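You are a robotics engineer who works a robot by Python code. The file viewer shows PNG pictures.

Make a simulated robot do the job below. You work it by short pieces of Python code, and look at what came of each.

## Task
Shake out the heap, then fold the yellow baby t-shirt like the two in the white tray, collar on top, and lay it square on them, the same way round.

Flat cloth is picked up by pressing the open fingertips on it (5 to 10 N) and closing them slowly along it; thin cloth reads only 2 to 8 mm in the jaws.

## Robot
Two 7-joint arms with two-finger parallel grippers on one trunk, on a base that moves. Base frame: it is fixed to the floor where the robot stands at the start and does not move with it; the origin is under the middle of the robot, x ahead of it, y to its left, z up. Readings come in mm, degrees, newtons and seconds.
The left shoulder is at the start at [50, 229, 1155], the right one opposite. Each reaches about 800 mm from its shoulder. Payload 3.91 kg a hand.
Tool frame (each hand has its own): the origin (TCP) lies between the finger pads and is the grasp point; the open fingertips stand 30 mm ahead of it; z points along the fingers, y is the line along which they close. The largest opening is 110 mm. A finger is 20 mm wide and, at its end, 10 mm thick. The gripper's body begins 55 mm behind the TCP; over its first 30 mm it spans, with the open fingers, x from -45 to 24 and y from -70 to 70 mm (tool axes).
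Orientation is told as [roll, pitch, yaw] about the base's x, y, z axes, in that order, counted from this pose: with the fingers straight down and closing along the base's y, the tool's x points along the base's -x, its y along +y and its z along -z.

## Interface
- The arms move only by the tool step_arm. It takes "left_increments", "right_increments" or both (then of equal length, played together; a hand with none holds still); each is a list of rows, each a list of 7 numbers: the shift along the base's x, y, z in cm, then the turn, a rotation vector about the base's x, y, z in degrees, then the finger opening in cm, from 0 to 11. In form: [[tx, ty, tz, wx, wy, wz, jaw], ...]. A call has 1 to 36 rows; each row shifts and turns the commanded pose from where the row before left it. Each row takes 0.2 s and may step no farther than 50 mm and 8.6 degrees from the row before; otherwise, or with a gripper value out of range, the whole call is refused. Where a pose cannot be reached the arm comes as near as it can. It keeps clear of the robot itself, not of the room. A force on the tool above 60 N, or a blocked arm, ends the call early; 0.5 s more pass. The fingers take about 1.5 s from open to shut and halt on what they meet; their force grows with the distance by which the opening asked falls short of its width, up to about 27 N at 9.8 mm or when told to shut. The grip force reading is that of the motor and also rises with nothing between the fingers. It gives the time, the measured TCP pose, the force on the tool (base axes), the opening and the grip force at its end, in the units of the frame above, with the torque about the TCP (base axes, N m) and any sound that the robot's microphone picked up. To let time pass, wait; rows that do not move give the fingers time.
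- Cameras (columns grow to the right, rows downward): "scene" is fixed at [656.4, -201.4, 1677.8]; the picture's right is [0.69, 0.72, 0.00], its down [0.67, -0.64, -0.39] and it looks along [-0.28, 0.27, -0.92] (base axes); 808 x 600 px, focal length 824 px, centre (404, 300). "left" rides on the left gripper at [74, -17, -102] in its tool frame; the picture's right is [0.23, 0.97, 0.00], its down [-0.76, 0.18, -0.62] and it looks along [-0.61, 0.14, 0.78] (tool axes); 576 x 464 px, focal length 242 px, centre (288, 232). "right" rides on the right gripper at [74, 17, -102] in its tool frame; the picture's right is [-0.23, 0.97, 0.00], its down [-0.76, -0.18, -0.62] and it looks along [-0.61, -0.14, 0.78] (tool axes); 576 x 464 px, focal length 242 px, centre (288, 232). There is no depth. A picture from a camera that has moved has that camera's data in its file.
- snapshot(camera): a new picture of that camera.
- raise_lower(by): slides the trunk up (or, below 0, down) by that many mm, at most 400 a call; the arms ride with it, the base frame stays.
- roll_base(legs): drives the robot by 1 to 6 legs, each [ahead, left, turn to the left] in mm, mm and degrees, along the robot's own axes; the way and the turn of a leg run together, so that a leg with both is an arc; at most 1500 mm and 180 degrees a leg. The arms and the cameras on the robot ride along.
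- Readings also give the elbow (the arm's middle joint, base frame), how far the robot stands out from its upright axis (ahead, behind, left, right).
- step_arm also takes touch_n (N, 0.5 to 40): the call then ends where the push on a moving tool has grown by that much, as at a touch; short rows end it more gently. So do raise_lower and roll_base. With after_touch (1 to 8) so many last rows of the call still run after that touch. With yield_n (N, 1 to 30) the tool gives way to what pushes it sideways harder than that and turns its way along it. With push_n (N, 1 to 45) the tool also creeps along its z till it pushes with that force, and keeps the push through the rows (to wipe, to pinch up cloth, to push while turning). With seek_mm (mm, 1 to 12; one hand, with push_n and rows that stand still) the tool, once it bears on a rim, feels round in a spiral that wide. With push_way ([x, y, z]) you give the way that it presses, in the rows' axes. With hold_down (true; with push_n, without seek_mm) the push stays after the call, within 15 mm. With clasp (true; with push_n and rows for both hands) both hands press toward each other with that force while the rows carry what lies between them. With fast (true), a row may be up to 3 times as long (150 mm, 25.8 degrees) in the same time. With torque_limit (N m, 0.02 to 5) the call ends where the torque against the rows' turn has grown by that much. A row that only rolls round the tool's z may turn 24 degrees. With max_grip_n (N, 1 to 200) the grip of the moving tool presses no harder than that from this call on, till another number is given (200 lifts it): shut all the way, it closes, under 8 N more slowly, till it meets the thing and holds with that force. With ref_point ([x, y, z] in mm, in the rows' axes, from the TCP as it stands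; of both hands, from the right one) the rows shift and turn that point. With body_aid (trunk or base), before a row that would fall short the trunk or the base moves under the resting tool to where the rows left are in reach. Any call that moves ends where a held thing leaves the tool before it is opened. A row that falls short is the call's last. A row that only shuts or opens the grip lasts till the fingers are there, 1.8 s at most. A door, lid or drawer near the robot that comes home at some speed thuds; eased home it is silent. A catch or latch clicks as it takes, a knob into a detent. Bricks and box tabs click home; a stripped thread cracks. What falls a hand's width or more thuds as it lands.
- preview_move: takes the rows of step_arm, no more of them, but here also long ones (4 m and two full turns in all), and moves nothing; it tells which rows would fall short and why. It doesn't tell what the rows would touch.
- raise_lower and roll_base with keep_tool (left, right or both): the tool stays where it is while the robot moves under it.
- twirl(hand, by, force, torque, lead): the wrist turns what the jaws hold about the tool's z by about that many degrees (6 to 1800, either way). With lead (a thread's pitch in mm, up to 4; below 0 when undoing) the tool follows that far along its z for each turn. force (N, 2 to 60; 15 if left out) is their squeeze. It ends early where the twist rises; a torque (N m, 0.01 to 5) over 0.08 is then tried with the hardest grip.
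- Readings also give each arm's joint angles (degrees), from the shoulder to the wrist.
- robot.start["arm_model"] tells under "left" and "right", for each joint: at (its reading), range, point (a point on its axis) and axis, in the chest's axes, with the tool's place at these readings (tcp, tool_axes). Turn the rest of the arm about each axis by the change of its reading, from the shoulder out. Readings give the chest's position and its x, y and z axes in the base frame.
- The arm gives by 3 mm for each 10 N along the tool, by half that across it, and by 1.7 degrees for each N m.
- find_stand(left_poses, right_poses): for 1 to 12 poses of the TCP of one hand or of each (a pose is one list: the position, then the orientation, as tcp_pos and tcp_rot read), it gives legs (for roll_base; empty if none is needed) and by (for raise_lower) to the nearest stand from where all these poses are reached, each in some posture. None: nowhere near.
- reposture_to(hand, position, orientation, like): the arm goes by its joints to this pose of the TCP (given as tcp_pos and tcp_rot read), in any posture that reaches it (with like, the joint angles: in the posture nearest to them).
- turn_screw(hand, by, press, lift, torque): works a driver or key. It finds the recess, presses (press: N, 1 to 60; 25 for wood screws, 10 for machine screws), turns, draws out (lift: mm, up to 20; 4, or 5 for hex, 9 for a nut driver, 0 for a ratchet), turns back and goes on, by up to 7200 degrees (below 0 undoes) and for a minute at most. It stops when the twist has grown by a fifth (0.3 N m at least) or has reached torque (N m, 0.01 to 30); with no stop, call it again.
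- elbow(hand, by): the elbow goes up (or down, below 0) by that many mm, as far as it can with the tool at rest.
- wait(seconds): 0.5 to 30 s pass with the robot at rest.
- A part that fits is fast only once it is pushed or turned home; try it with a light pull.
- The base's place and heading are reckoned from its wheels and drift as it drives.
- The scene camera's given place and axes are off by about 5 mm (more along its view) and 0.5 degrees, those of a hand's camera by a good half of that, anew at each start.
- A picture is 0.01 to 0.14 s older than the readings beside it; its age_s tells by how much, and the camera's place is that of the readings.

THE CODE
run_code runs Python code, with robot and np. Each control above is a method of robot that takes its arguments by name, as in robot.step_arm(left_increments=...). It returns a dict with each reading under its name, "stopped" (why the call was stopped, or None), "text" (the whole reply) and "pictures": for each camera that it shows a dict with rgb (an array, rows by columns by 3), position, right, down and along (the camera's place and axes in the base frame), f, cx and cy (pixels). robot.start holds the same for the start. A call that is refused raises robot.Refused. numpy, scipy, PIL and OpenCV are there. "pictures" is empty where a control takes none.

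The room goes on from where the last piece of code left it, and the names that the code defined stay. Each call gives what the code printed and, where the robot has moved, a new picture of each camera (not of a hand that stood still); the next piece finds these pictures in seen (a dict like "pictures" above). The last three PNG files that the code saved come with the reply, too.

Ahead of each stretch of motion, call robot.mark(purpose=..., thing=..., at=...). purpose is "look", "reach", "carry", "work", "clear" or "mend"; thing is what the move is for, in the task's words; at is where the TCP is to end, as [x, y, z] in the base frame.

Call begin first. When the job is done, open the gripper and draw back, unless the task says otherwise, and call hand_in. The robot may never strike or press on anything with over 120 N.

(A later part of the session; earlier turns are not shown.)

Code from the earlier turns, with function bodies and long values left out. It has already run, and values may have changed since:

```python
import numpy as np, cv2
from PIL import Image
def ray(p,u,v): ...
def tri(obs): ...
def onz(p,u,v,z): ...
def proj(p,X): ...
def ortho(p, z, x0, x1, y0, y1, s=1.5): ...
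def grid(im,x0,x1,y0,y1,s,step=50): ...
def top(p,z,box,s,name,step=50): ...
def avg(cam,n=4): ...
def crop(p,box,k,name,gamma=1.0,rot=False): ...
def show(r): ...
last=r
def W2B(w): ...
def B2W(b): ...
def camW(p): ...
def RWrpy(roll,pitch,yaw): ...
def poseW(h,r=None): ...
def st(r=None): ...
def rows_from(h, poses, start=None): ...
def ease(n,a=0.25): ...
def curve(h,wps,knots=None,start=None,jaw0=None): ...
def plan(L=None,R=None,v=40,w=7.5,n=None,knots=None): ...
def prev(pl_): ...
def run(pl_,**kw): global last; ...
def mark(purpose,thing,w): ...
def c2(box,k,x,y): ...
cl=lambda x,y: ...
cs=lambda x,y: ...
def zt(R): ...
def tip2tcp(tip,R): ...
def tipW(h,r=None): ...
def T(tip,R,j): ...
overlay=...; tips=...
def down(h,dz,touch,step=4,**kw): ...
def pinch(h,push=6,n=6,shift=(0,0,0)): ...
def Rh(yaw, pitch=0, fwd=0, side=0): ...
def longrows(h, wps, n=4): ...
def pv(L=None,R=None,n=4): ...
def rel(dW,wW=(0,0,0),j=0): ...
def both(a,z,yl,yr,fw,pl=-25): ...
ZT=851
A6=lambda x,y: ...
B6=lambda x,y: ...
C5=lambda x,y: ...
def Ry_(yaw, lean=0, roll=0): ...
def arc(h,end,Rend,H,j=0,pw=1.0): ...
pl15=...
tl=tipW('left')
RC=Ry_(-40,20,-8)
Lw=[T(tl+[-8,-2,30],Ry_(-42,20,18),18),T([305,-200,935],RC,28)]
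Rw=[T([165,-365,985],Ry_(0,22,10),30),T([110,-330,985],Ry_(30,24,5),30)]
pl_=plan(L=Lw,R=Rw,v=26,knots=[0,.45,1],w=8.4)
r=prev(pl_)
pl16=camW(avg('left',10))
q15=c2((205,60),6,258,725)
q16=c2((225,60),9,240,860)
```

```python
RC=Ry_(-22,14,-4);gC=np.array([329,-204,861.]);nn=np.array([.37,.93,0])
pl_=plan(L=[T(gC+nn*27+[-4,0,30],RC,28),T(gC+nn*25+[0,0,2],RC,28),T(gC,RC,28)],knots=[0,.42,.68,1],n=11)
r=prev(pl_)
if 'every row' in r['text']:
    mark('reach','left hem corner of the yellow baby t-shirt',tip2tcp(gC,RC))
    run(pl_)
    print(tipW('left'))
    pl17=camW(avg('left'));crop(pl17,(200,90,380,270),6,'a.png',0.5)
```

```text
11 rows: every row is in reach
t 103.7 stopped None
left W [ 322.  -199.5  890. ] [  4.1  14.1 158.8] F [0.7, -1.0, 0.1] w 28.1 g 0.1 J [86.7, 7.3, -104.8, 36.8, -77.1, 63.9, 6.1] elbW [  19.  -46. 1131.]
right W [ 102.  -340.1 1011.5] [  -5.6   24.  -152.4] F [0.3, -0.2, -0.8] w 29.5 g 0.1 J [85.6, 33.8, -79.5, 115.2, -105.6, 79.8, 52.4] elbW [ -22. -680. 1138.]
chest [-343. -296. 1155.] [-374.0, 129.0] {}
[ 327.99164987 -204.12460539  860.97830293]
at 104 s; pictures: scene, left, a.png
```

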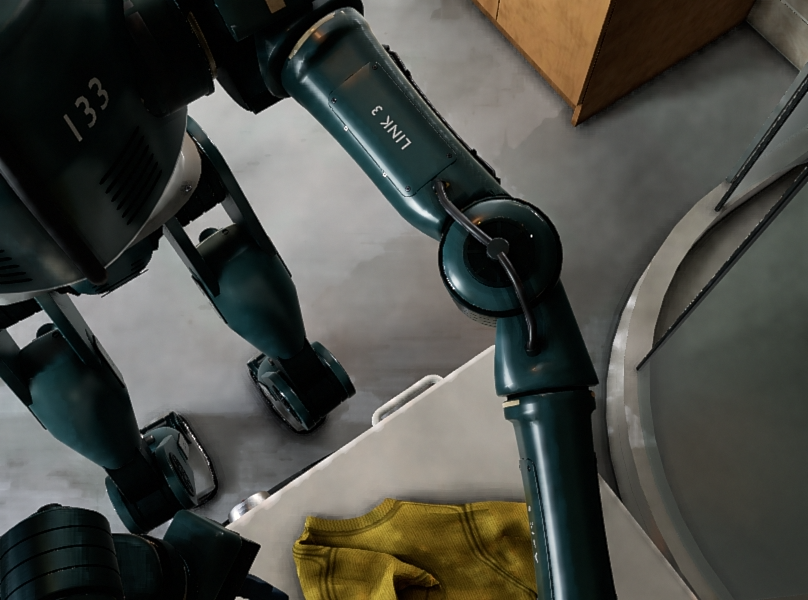

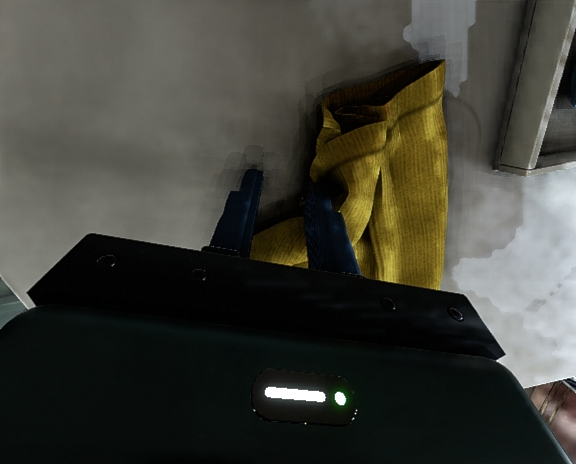

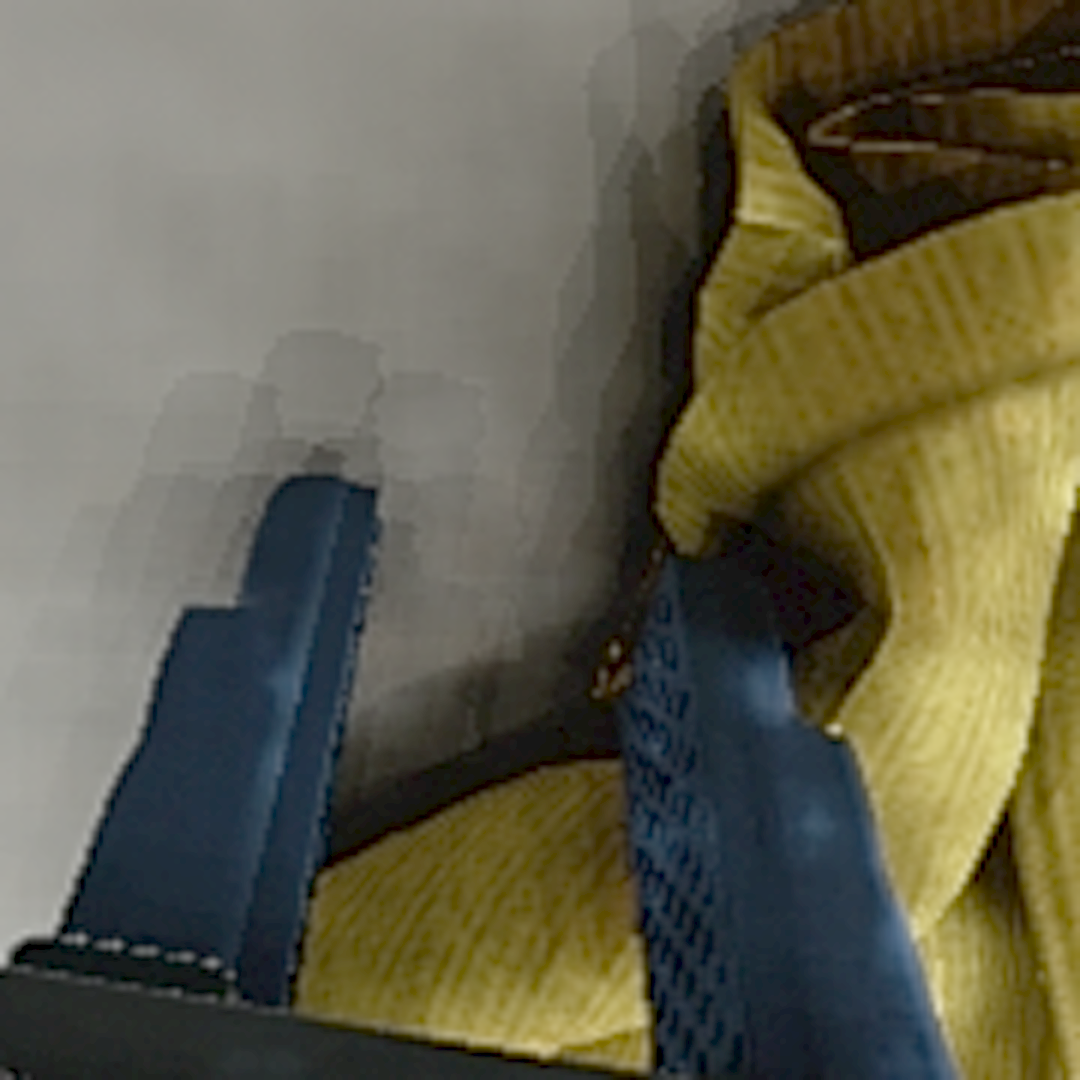

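```python
t0=tipW('left');RC2=Ry_(-22,14,3)
mark('mend','left hem corner of the yellow baby t-shirt',tip2tcp(t0+nn*48+[0,0,-5],RC2))
run(plan(L=[T(t0+[-1,-1,-1],RC2,28)],n=2))
down('left',12,3,3)
print(tipW('left'))
run({'left_increments':[rel(nn*8,j=28)]*6},push_n=3)
print(tipW('left'))
pl18=camW(avg('left'));crop(pl18,(200,40,440,280),4.5,'a.png',0.5)
```

```text
t 104.6 stopped None
left W [ 320.9 -203.8  890.2] [ -3.1  13.7 157.1] F [0.3, -0.2, -0.1] w 28.1 g 0.0 J [88.2, 5.5, -109.1, 39.3, -81.9, 63.6, 11.9] elbW [  19.  -56. 1139.]
right W [ 102.  -340.1 1011.6] [  -5.6   24.  -152.4] F [0.2, -0.2, -0.4] w 29.5 g 0.0 J [85.6, 33.8, -79.5, 115.2, -105.6, 79.8, 52.4] elbW [ -22. -680. 1138.]
chest [-343. -296. 1155.] [-374.0, 129.0] {}
t 105.8 stopped stopped in row 4 (left hand): the force on the tool changed by as much as was asked; the commanded pose now lies on the row's line, as far along as the tool got
left W [ 321.1 -203.7  885. ] [ -3.   13.8 157.1] F [0.4, 0.3, 1.8] w 28.1 g 0.0 J [87.7, 5.3, -109.0, 38.7, -81.9, 63.3, 11.5] elbW [  19.  -56. 1133.]
right W [ 101.8 -340.2 1011.6] [  -5.6   24.  -152.4] F [0.7, 0.2, -0.2] w 29.5 g 0.1 J [85.6, 33.8, -79.5, 115.2, -105.6, 79.8, 52.4] elbW [ -22. -680. 1138.]
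chest [-343. -296. 1155.] [-375.0, 128.0] {}
[ 328.30903538 -205.00851866  855.90589878]
t 107.4 stopped None
left W [ 337.6 -158.9  885.2] [ -2.8  13.8 157.1] F [0.1, -0.9, 3.0] w 28.0 g 0.1 J [86.3, 7.0, -107.3, 32.3, -80.3, 63.9, 2.9] elbW [  15.  -45. 1130.]
right W [ 101.7 -340.2 1011.7] [  -5.6   24.  -152.4] F [-0.2, 0.2, 0.4] w 29.5 g 0.1 J [85.6, 33.8, -79.5, 115.2, -105.6, 79.8, 52.4] elbW [ -22. -680. 1138.]
chest [-343. -295. 1155.] [-375.0, 128.0] {}
[ 344.77496738 -160.37259514  856.10075363]
at 107 s; pictures: scene, left, a.png
```

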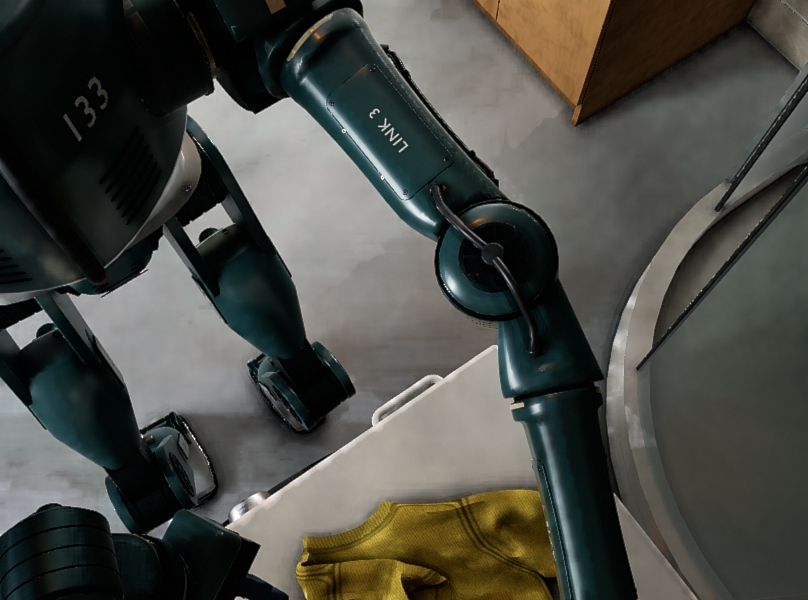

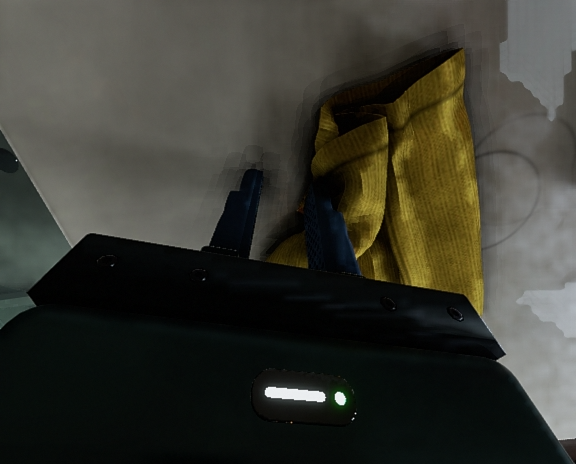

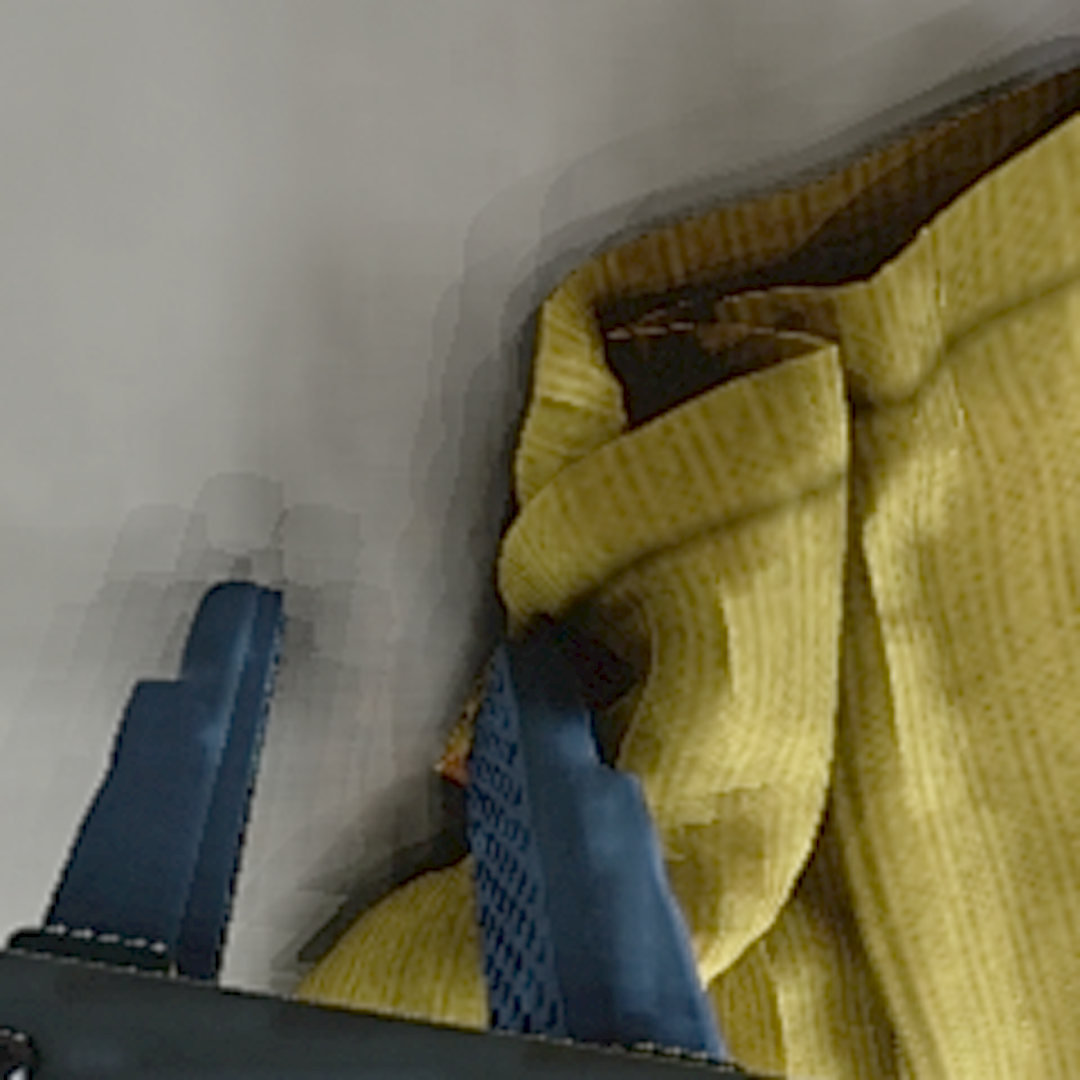

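```python
pr18=camW(avg('right'));ps18=camW(avg('scene'))
top(pl18,ZT+10,(240,440,-330,-90),4,'a.png',20);top(pr18,ZT+8,(0,420,-400,20),2,'b.png',50);top(ps18,ZT+8,(0,420,-400,20),2,'c.png',50)
```

```text
at 107 s; pictures: a.png, b.png, c.png
```

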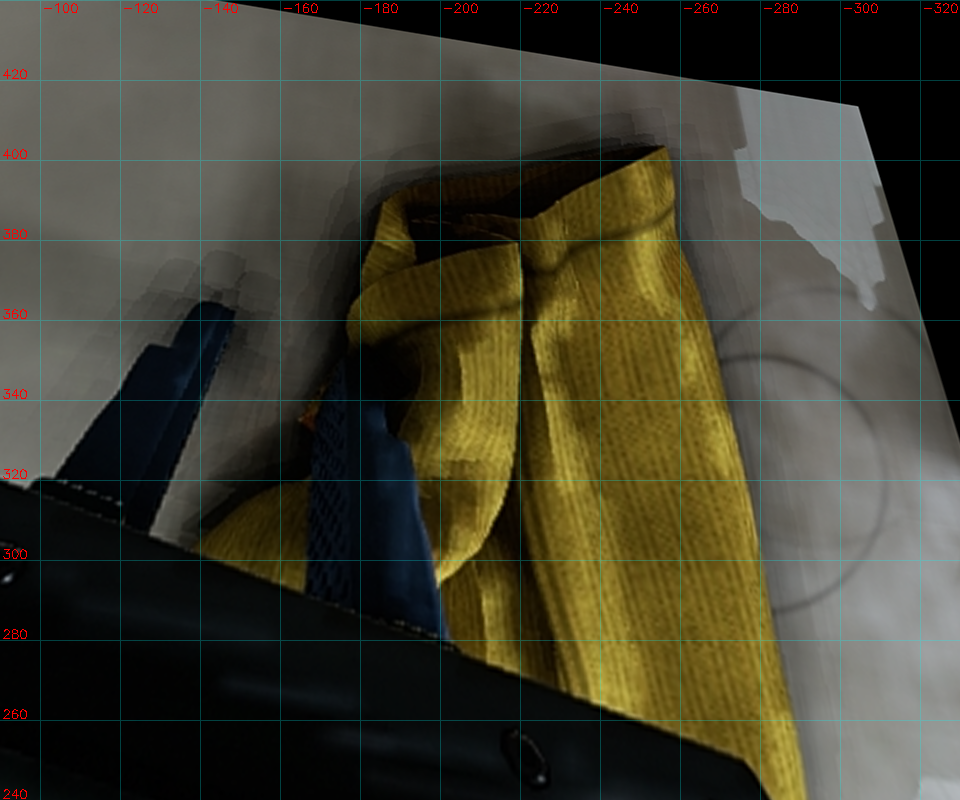

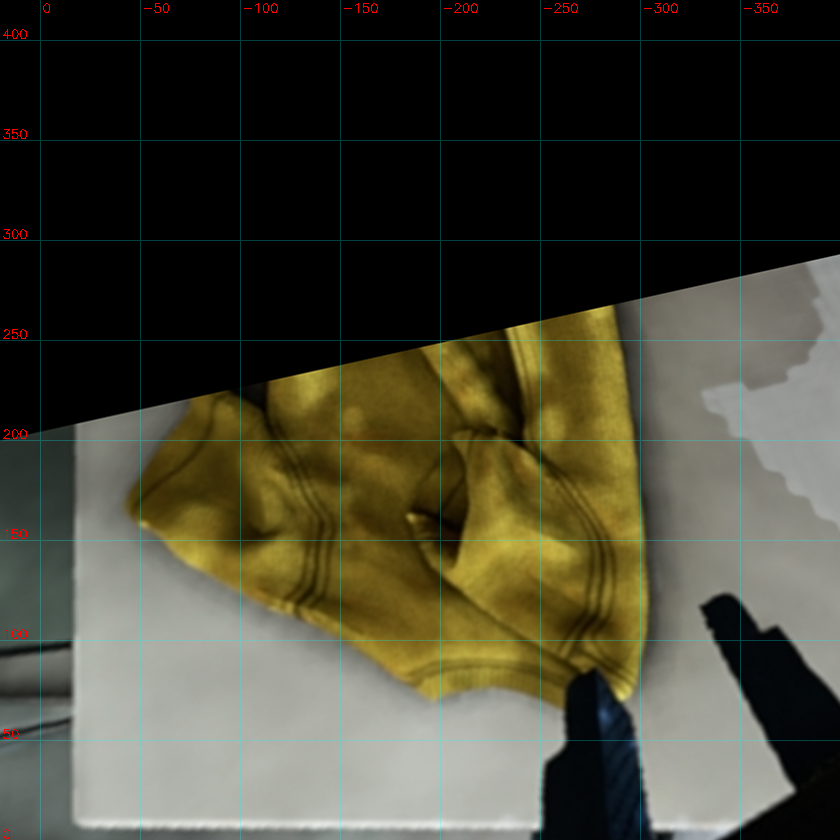

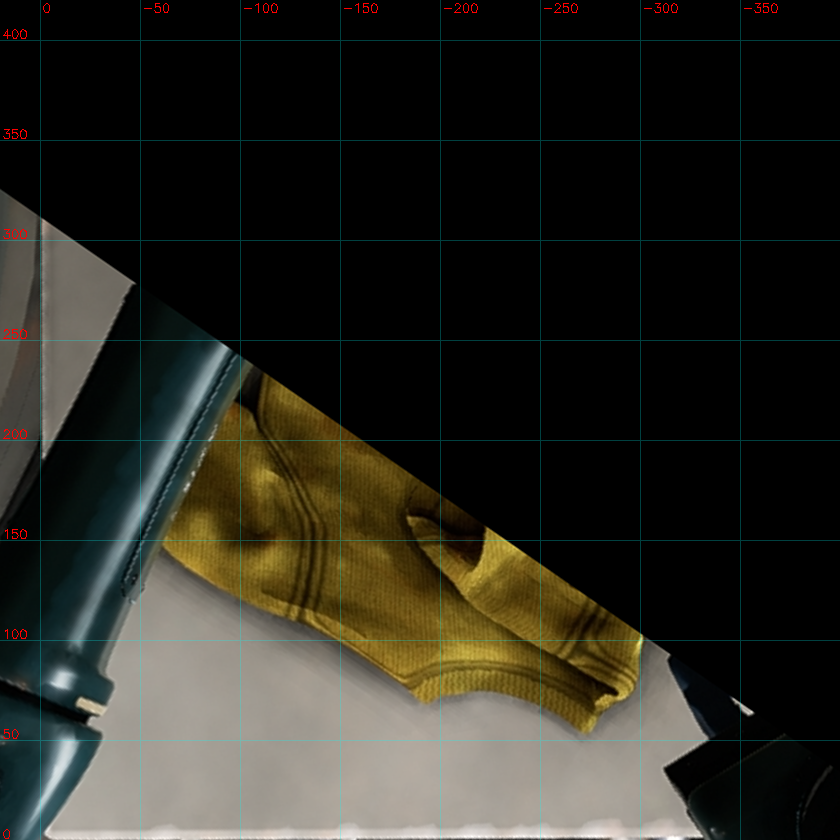

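```python
RP=Ry_(42,40,5);gP=np.array([343,-251,866.])
pl_=plan(R=[T([280,-295,930],Ry_(38,35,5),10),T(gP+[0,0,14],RP,4)],v=36)
r=prev(pl_)
if 'every row' in r['text']:
    mark('mend','hem of the yellow baby t-shirt',tip2tcp(gP,RP))
    run(pl_)
    if not last['stopped']: down('right',24,3,4)
    print(tipW('left'),tipW('right'))
```

```text
10 rows: every row is in reach
t 110.1 stopped None
left W [ 337.7 -158.8  885.2] [ -2.9  13.9 157.1] F [-0.7, -0.8, 2.9] w 28.0 g 0.2 J [86.3, 7.0, -107.3, 32.3, -80.4, 63.9, 3.0] elbW [  15.  -45. 1130.]
right W [ 329.7 -264.2  902.9] [  -6.6   39.8 -142.1] F [-1.4, -0.1, -0.2] w 3.2 g 0.0 J [73.4, 5.6, -77.0, 47.0, -102.7, 47.0, -3.0] elbW [   8. -537. 1072.]
chest [-343. -295. 1155.] [-375.0, 128.0] {}
t 111.9 stopped stopped in row 6 (right hand): the force on the tool changed by as much as was asked; the commanded pose now lies on the row's line, as far along as the tool got
left W [ 337.4 -159.   885.6] [ -2.9  13.8 157.1] F [0.3, -0.5, 1.3] w 28.1 g 0.2 J [86.5, 7.1, -107.4, 32.7, -80.5, 63.9, 3.3] elbW [  16.  -45. 1133.]
right W [ 330.9 -262.9  885.1] [  -6.6   39.9 -142.1] F [-0.3, -0.2, 1.9] w 3.2 g 0.0 J [71.9, 4.3, -77.0, 44.3, -102.4, 45.3, -5.0] elbW [   5. -527. 1062.]
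chest [-343. -295. 1155.] [-375.0, 128.0] {}
[ 344.59720694 -160.35546689  856.50328189] [ 343.8622237  -248.40932033  862.23757094]
at 112 s; pictures: scene, right
```

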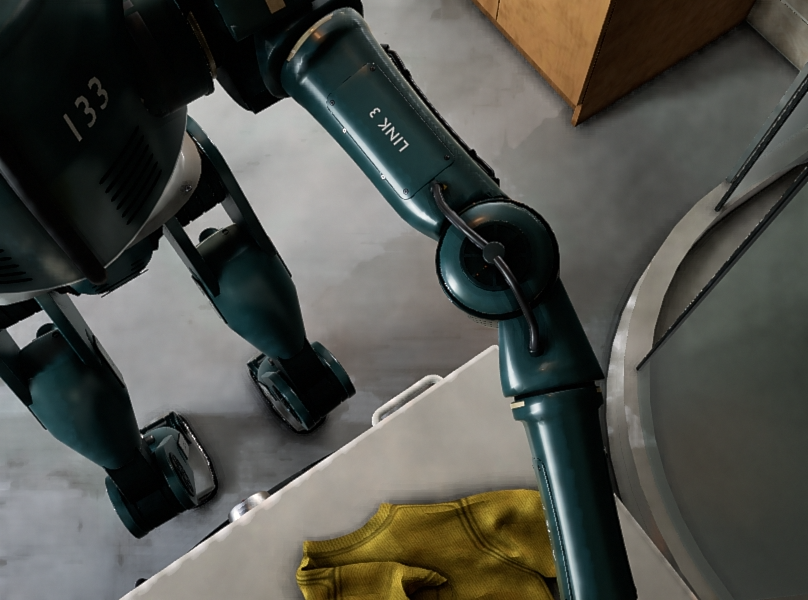

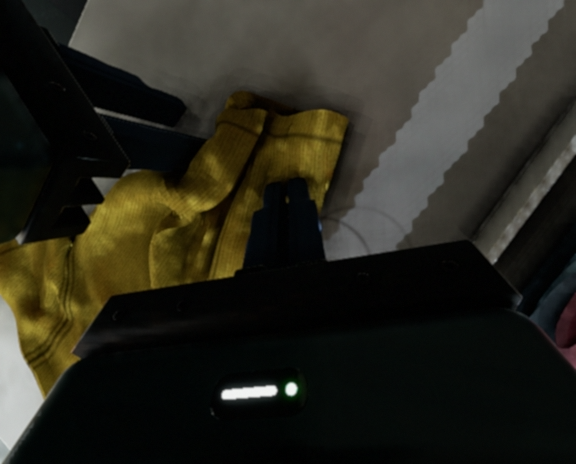

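```python
tl,tr=tipW('left'),tipW('right')
Lw=[T(tl+[24,36,0.7],Ry_(-20,22,3),28)];Rw=[T(tr+[-2,-58,0],Ry_(36,40,5),4)]
pl_=plan(L=Lw,R=Rw,n=8)
r=prev(pl_)
if 'every row' in r['text']:
    mark('mend','hem of the yellow baby t-shirt',Lw[-1][0])
    run(pl_,push_n=4,push_way=[0,0,-1])
    print(tipW('left'),tipW('right'))
    pl19=camW(avg('left'));pr19=camW(avg('right'))
    crop(pl19,(200,20,500,280),4,'a.png',0.5);top(pr19,ZT+8,(200,440,-380,-60),3,'b.png',20);top(pl19,ZT+6,(240,440,-350,-70),3.5,'c.png',20)
```

```text
8 rows: every row is in reach
t 114.0 stopped None
left W [ 357.6 -122.5  884.2] [ -2.9  22.  159.1] F [-0.8, 0.6, 3.3] w 27.9 g 0.1 J [86.0, 13.7, -106.9, 37.6, -82.5, 54.4, 4.4] elbW [  14.  -11. 1129.]
right W [ 326.5 -319.8  884.5] [  -6.3   40.1 -147.9] F [0.0, 1.9, 4.3] w 3.2 g 0.3 J [71.1, 14.6, -78.8, 56.6, -107.9, 44.6, 6.4] elbW [-1.000e+00 -5.830e+02  1.062e+03]
chest [-343. -295. 1155.] [-375.0, 128.0] {}
[ 368.58794484 -125.05898958  856.4201061 ] [ 341.06217936 -306.75913125  861.6909398 ]
at 114 s; pictures: scene, right, left, a.png, b.png, c.png
```

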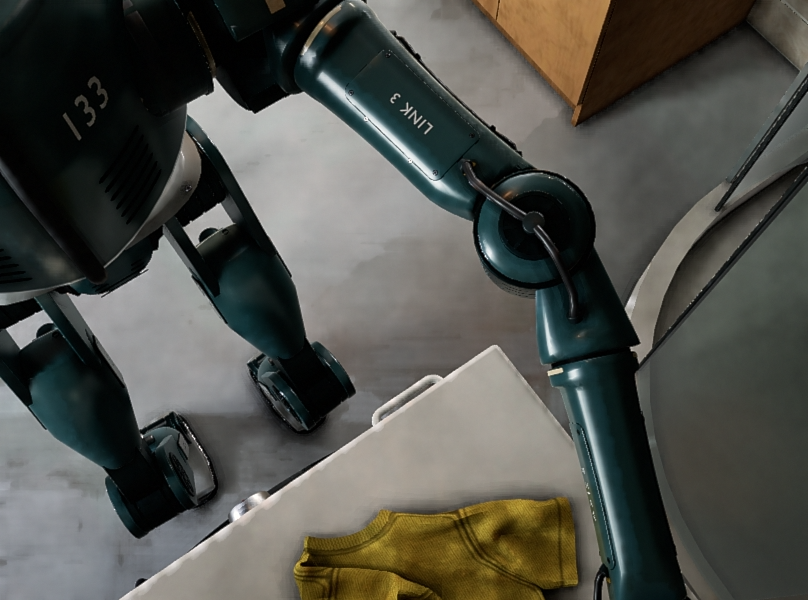

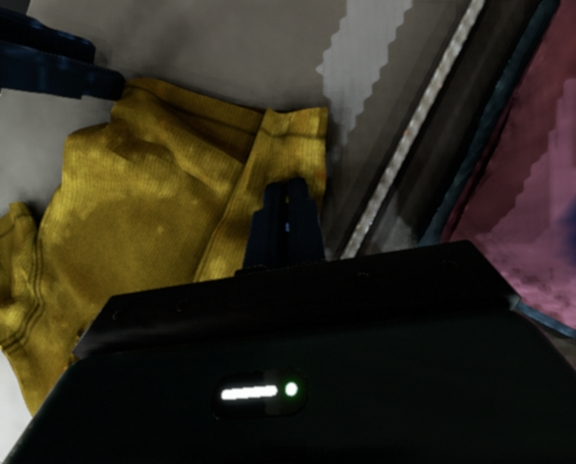

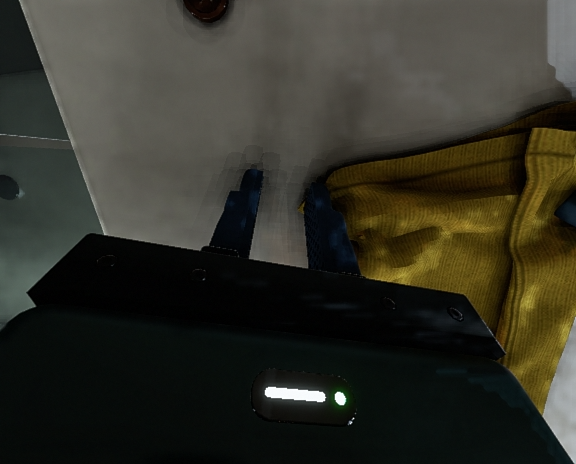

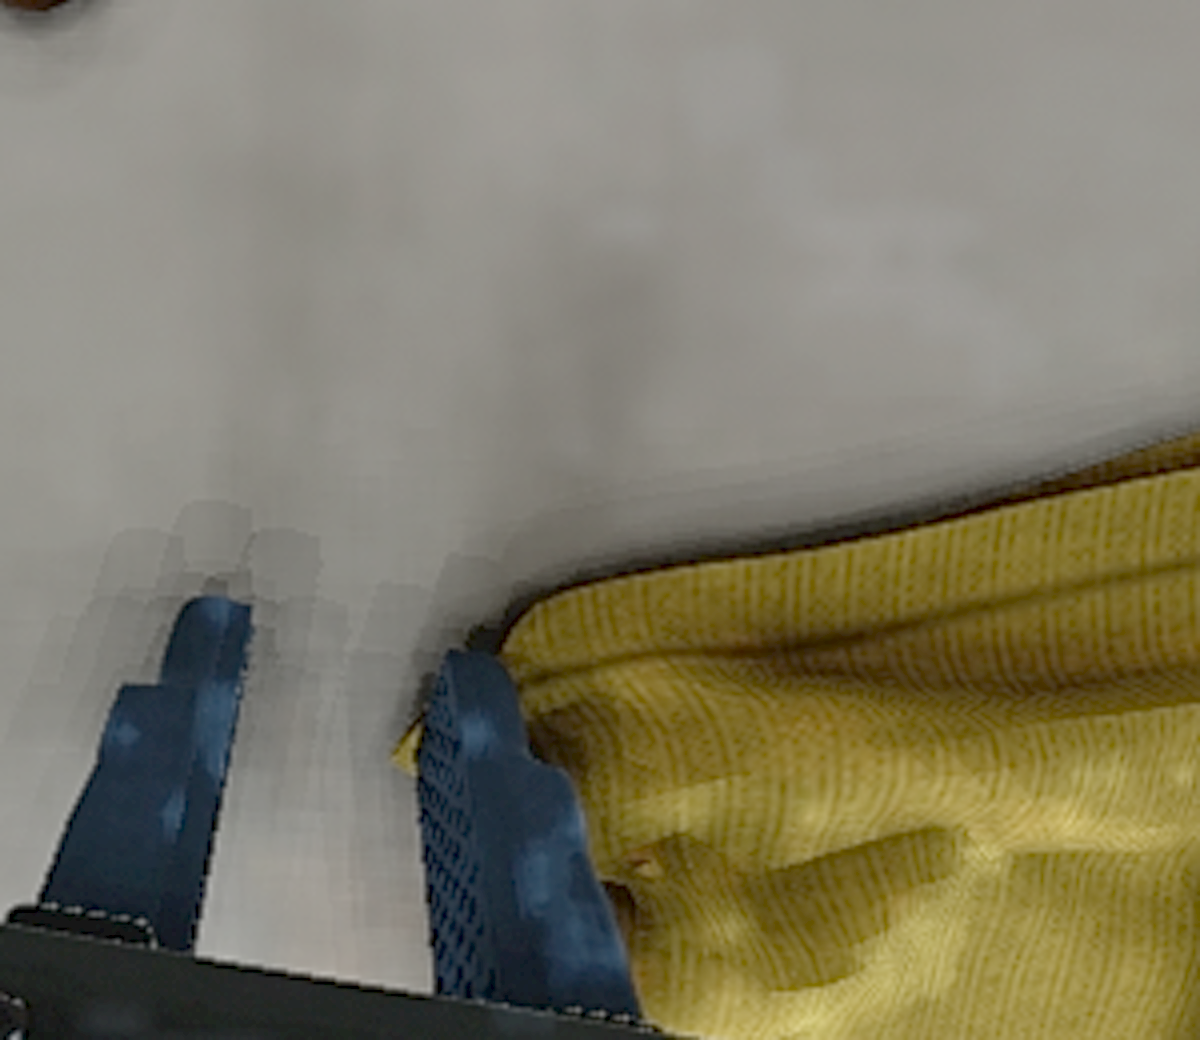

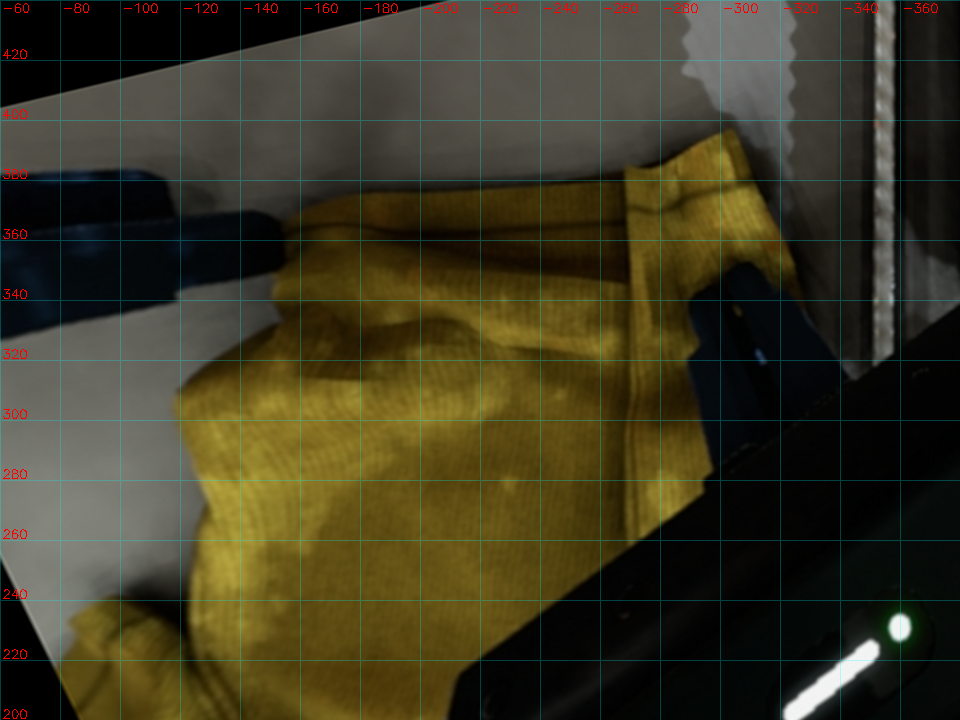

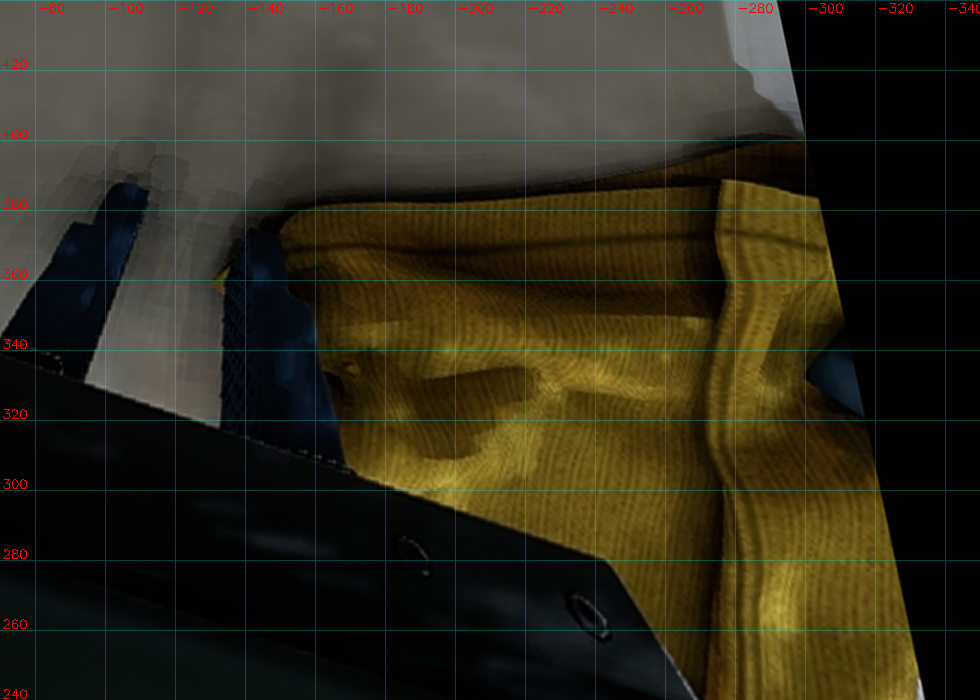

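```python
tl=tipW('left')
Lw=[T(tl+[34,-4,0.7],Ry_(-8,28,3),28)]
pl_=plan(L=Lw,n=5);pl_['right_increments']=[[0,0,0,0,0,0,.4]]*5
r=prev(pl_)
if 'every row' in r['text']:
    mark('mend','left hem corner of the yellow baby t-shirt',Lw[-1][0])
    run(pl_,push_n=3,push_way=[0,0,-1])
    print(tipW('left'),tipW('right'))
    pl20=camW(avg('left'));pr20=camW(avg('right'))
    crop(pl20,(200,20,500,280),4,'a.png',0.5);top(pr20,ZT+8,(200,440,-380,-60),3,'b.png',20);top(pl20,ZT+6,(240,440,-350,-70),3.5,'c.png',20)
```

```text
5 rows: every row is in reach
t 115.5 stopped None
left W [ 388.  -127.1  884.3] [ -3.6  28.  170.3] F [-0.1, 0.0, 4.0] w 27.8 g 0.1 J [84.0, 6.5, -108.3, 26.0, -85.5, 49.6, 14.5] elbW [  17.  -51. 1117.]
right W [ 326.4 -320.2  884.8] [  -6.2   40.  -148. ] F [0.0, 0.3, 2.5] w 3.2 g 0.0 J [71.2, 14.7, -78.8, 56.7, -108.0, 44.7, 6.5] elbW [-1.000e+00 -5.830e+02  1.062e+03]
chest [-343. -295. 1155.] [-375.0, 128.0] {}
[ 402.12805552 -127.58648942  857.86384108] [ 340.94677835 -307.27416705  861.95308535]
at 116 s; pictures: scene, left, a.png, b.png, c.png
```

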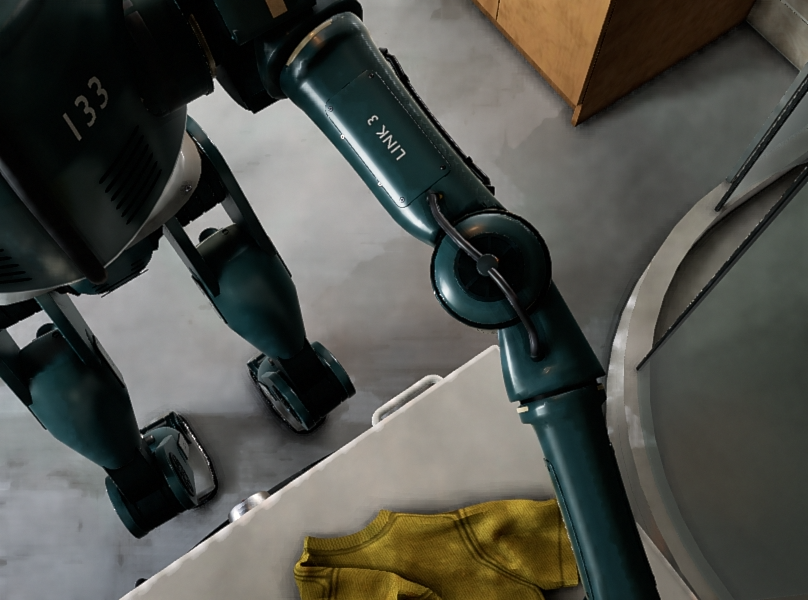

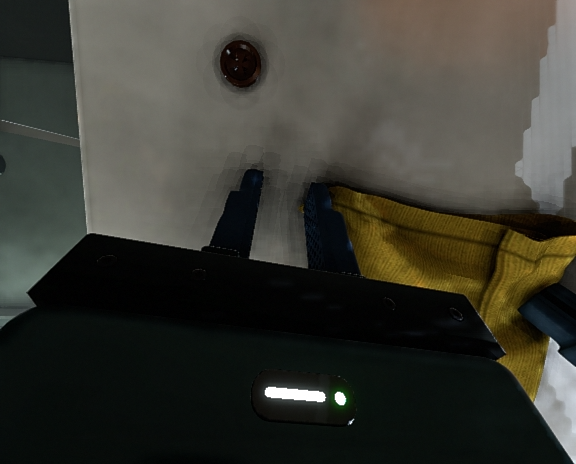

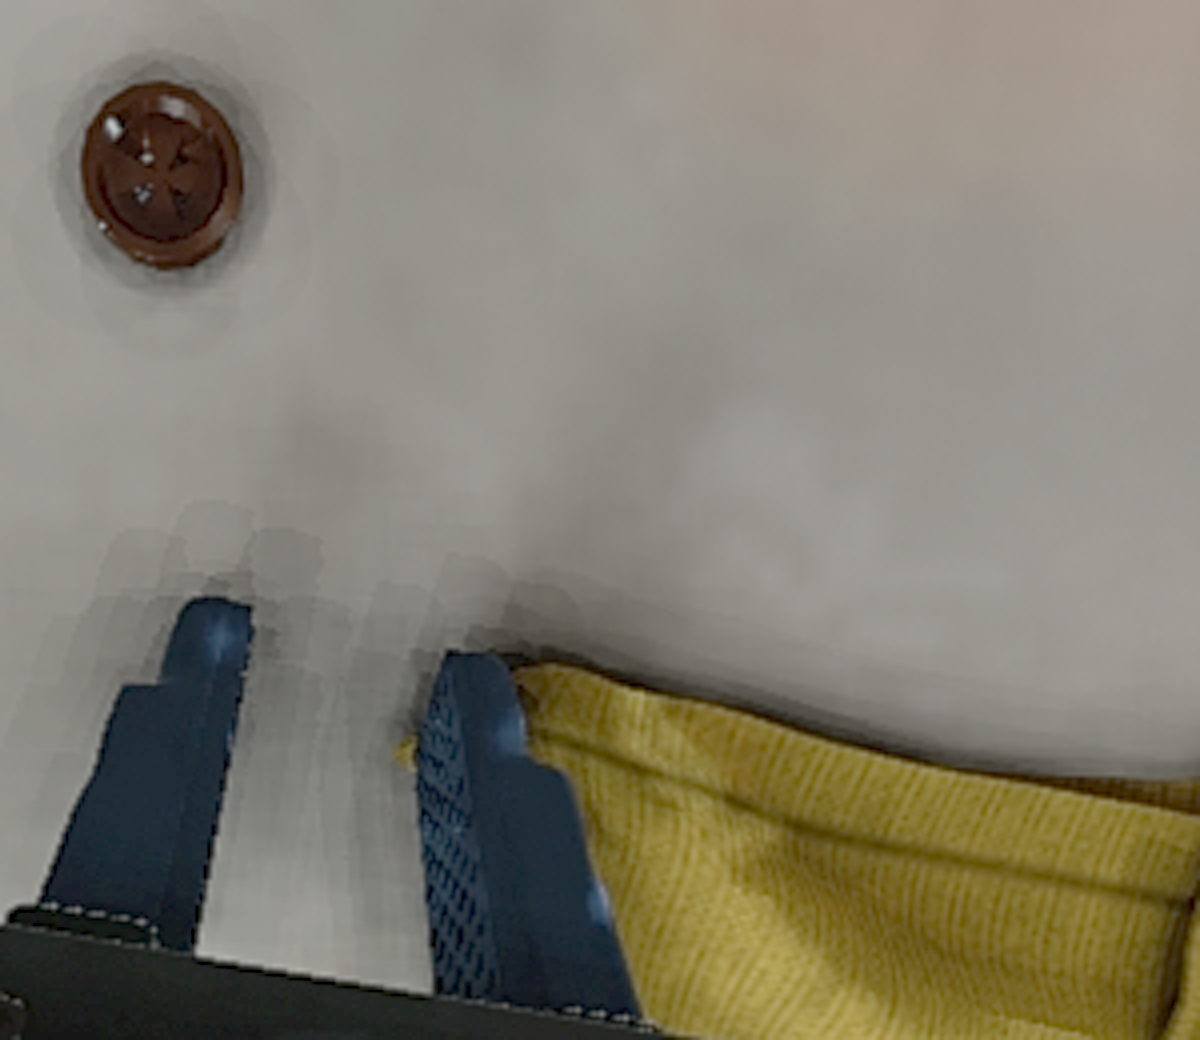

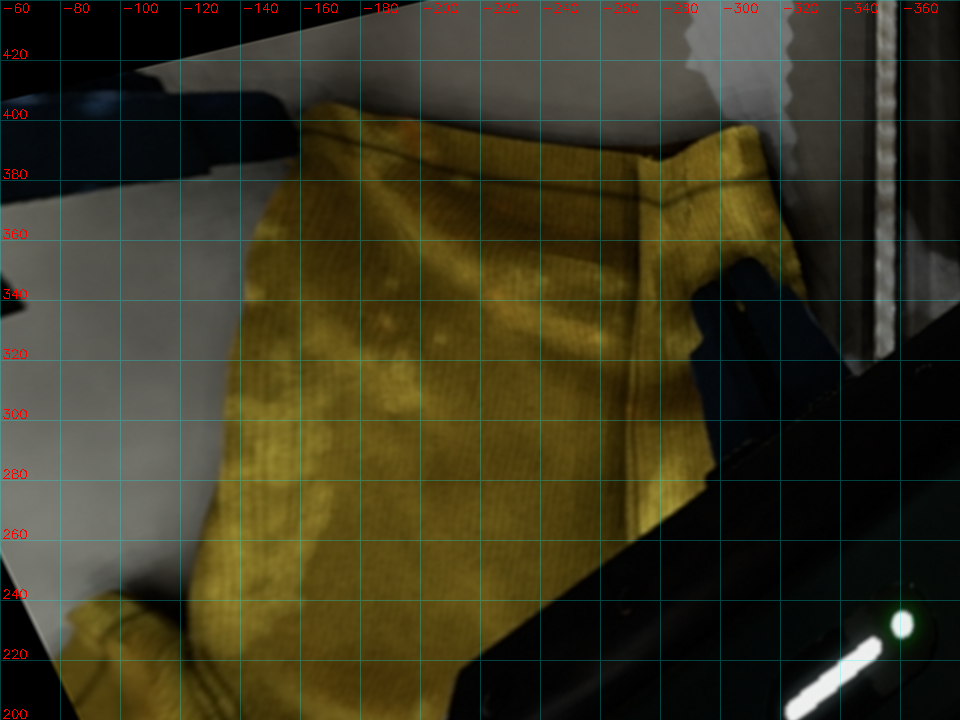

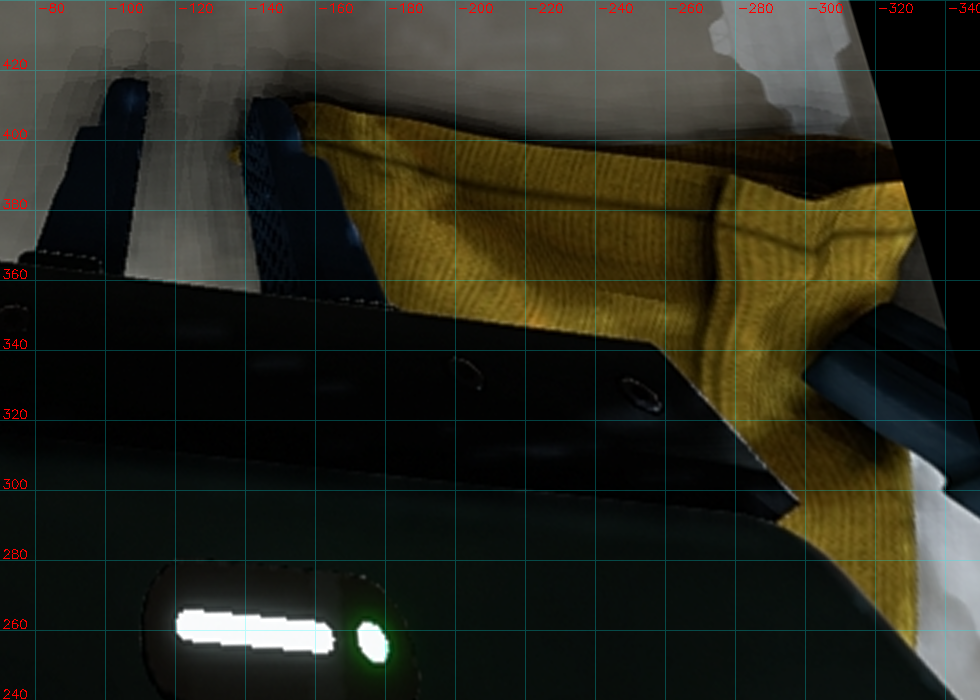

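```python
ps20=camW(avg('scene'))
top(ps20,ZT+7,(30,290,-330,-10),3.2,'a.png',20)
gH=np.array([382,-152,857.]);RH=Ry_(-12,32,-3)
for ln in(38,45,52):
    RK=Ry_(56,ln,4);gK=np.array([166,-66,858.])
    print(ln,pv(L=[T([388,-148,895],RH,32),T(gH+[0,0,20],RH,32),T(gH,RH,32)],R=[T([290,-300,915],Ry_(42,40,5),20),T(gK+[-15,-25,40],RK,32),T(gK,RK,32)]))
```

```text
38 every row is in reach
45 every row is in reach
52 every row is in reach
at 116 s; pictures: scene, a.png
```

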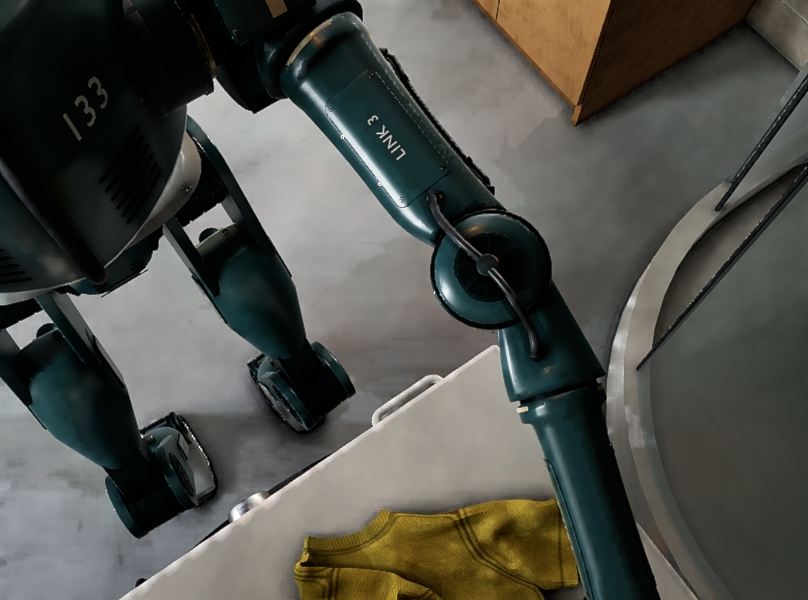

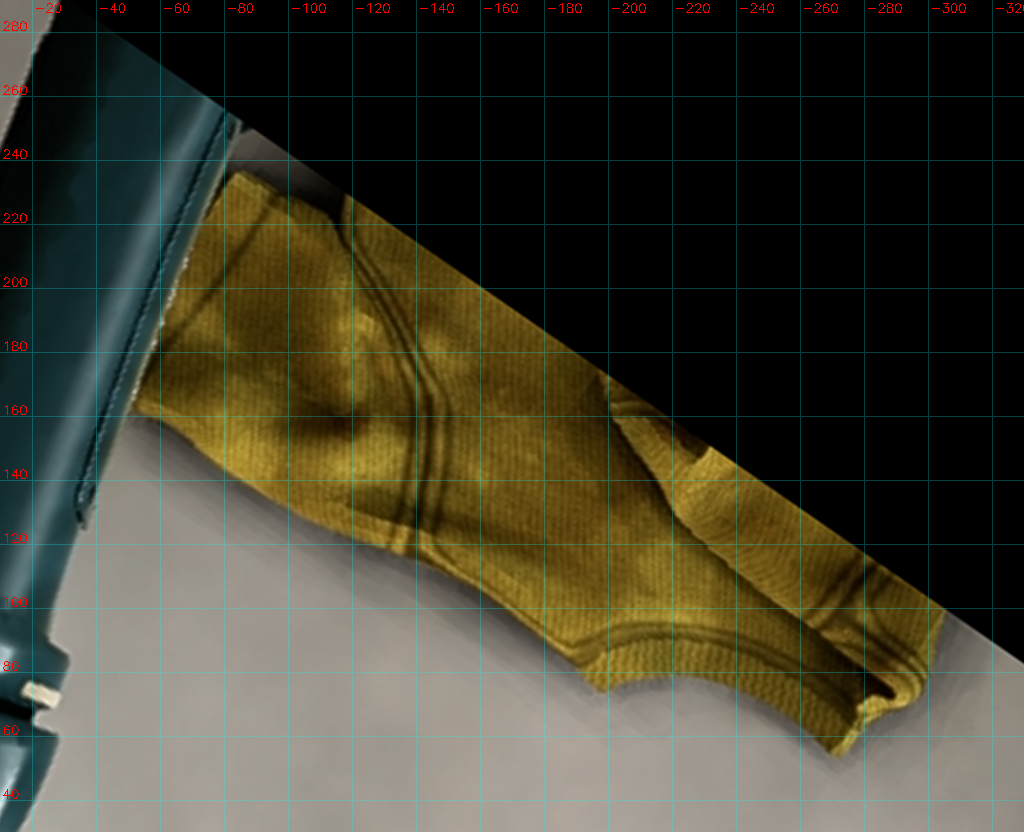

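```python
tl,tr=tipW('left'),tipW('right')
RK=Ry_(56,38,-4);gK=np.array([163,-70,858.])
Lw=[T(tl+[-2,0,18],Ry_(-8,29,1),29),T([388,-146,895],RH,32),T(gH+[0,0,35],RH,32)]
Rw=[T(tr+[-8,-4,28],Ry_(37,40,5),8),T([215,-205,935],Ry_(48,38,0),24),T(gK+[-6,-10,38],RK,32)]
pl_=plan(L=Lw,R=Rw,knots=[0,.14,.6,1],v=40)
r=prev(pl_)
if 'every row' in r['text']:
    mark('reach','left sleeve and hem corner of the yellow baby t-shirt',tip2tcp(gK,RK))
    run(pl_)
    pl21=camW(avg('left'));pr21=camW(avg('right'))
    overlay(pl21,tips(gH+[0,0,-3],RH,32),4,'a.png',(180,40,480,290),rot=False,gamma=.6);overlay(pr21,tips(gK+[0,0,-3],RK,32),4,'b.png',(150,40,426,290),rot=False,gamma=0.65)
    top(pl21,ZT+6,(280,460,-350,-70),3.5,'c.png',20)
    print(tipW('left'),tipW('right'))
```

```text
14 rows: every row is in reach
t 119.3 stopped None
left W [ 367.3 -146.   915.5] [  3.3  31.8 169.9] F [-0.4, -0.3, 0.9] w 31.9 g 0.0 J [89.5, 17.6, -108.4, 49.1, -88.1, 45.1, 24.1] elbW [   8.   12. 1146.]
right W [146.2 -91.8 916.5] [   4.7   37.4 -121.2] F [0.8, 0.0, 0.6] w 32.0 g 0.0 J [74.6, -5.2, -87.8, 75.4, -126.6, 57.5, 29.5] elbW [   6. -474. 1073.]
chest [-342. -295. 1155.] [-375.0, 128.0] {}
[ 382.50313636 -150.51254103  890.04549755] [157.66478682 -77.50611856 892.74770066]
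at 119 s; pictures: scene, right, left, a.png, b.png, c.png
```

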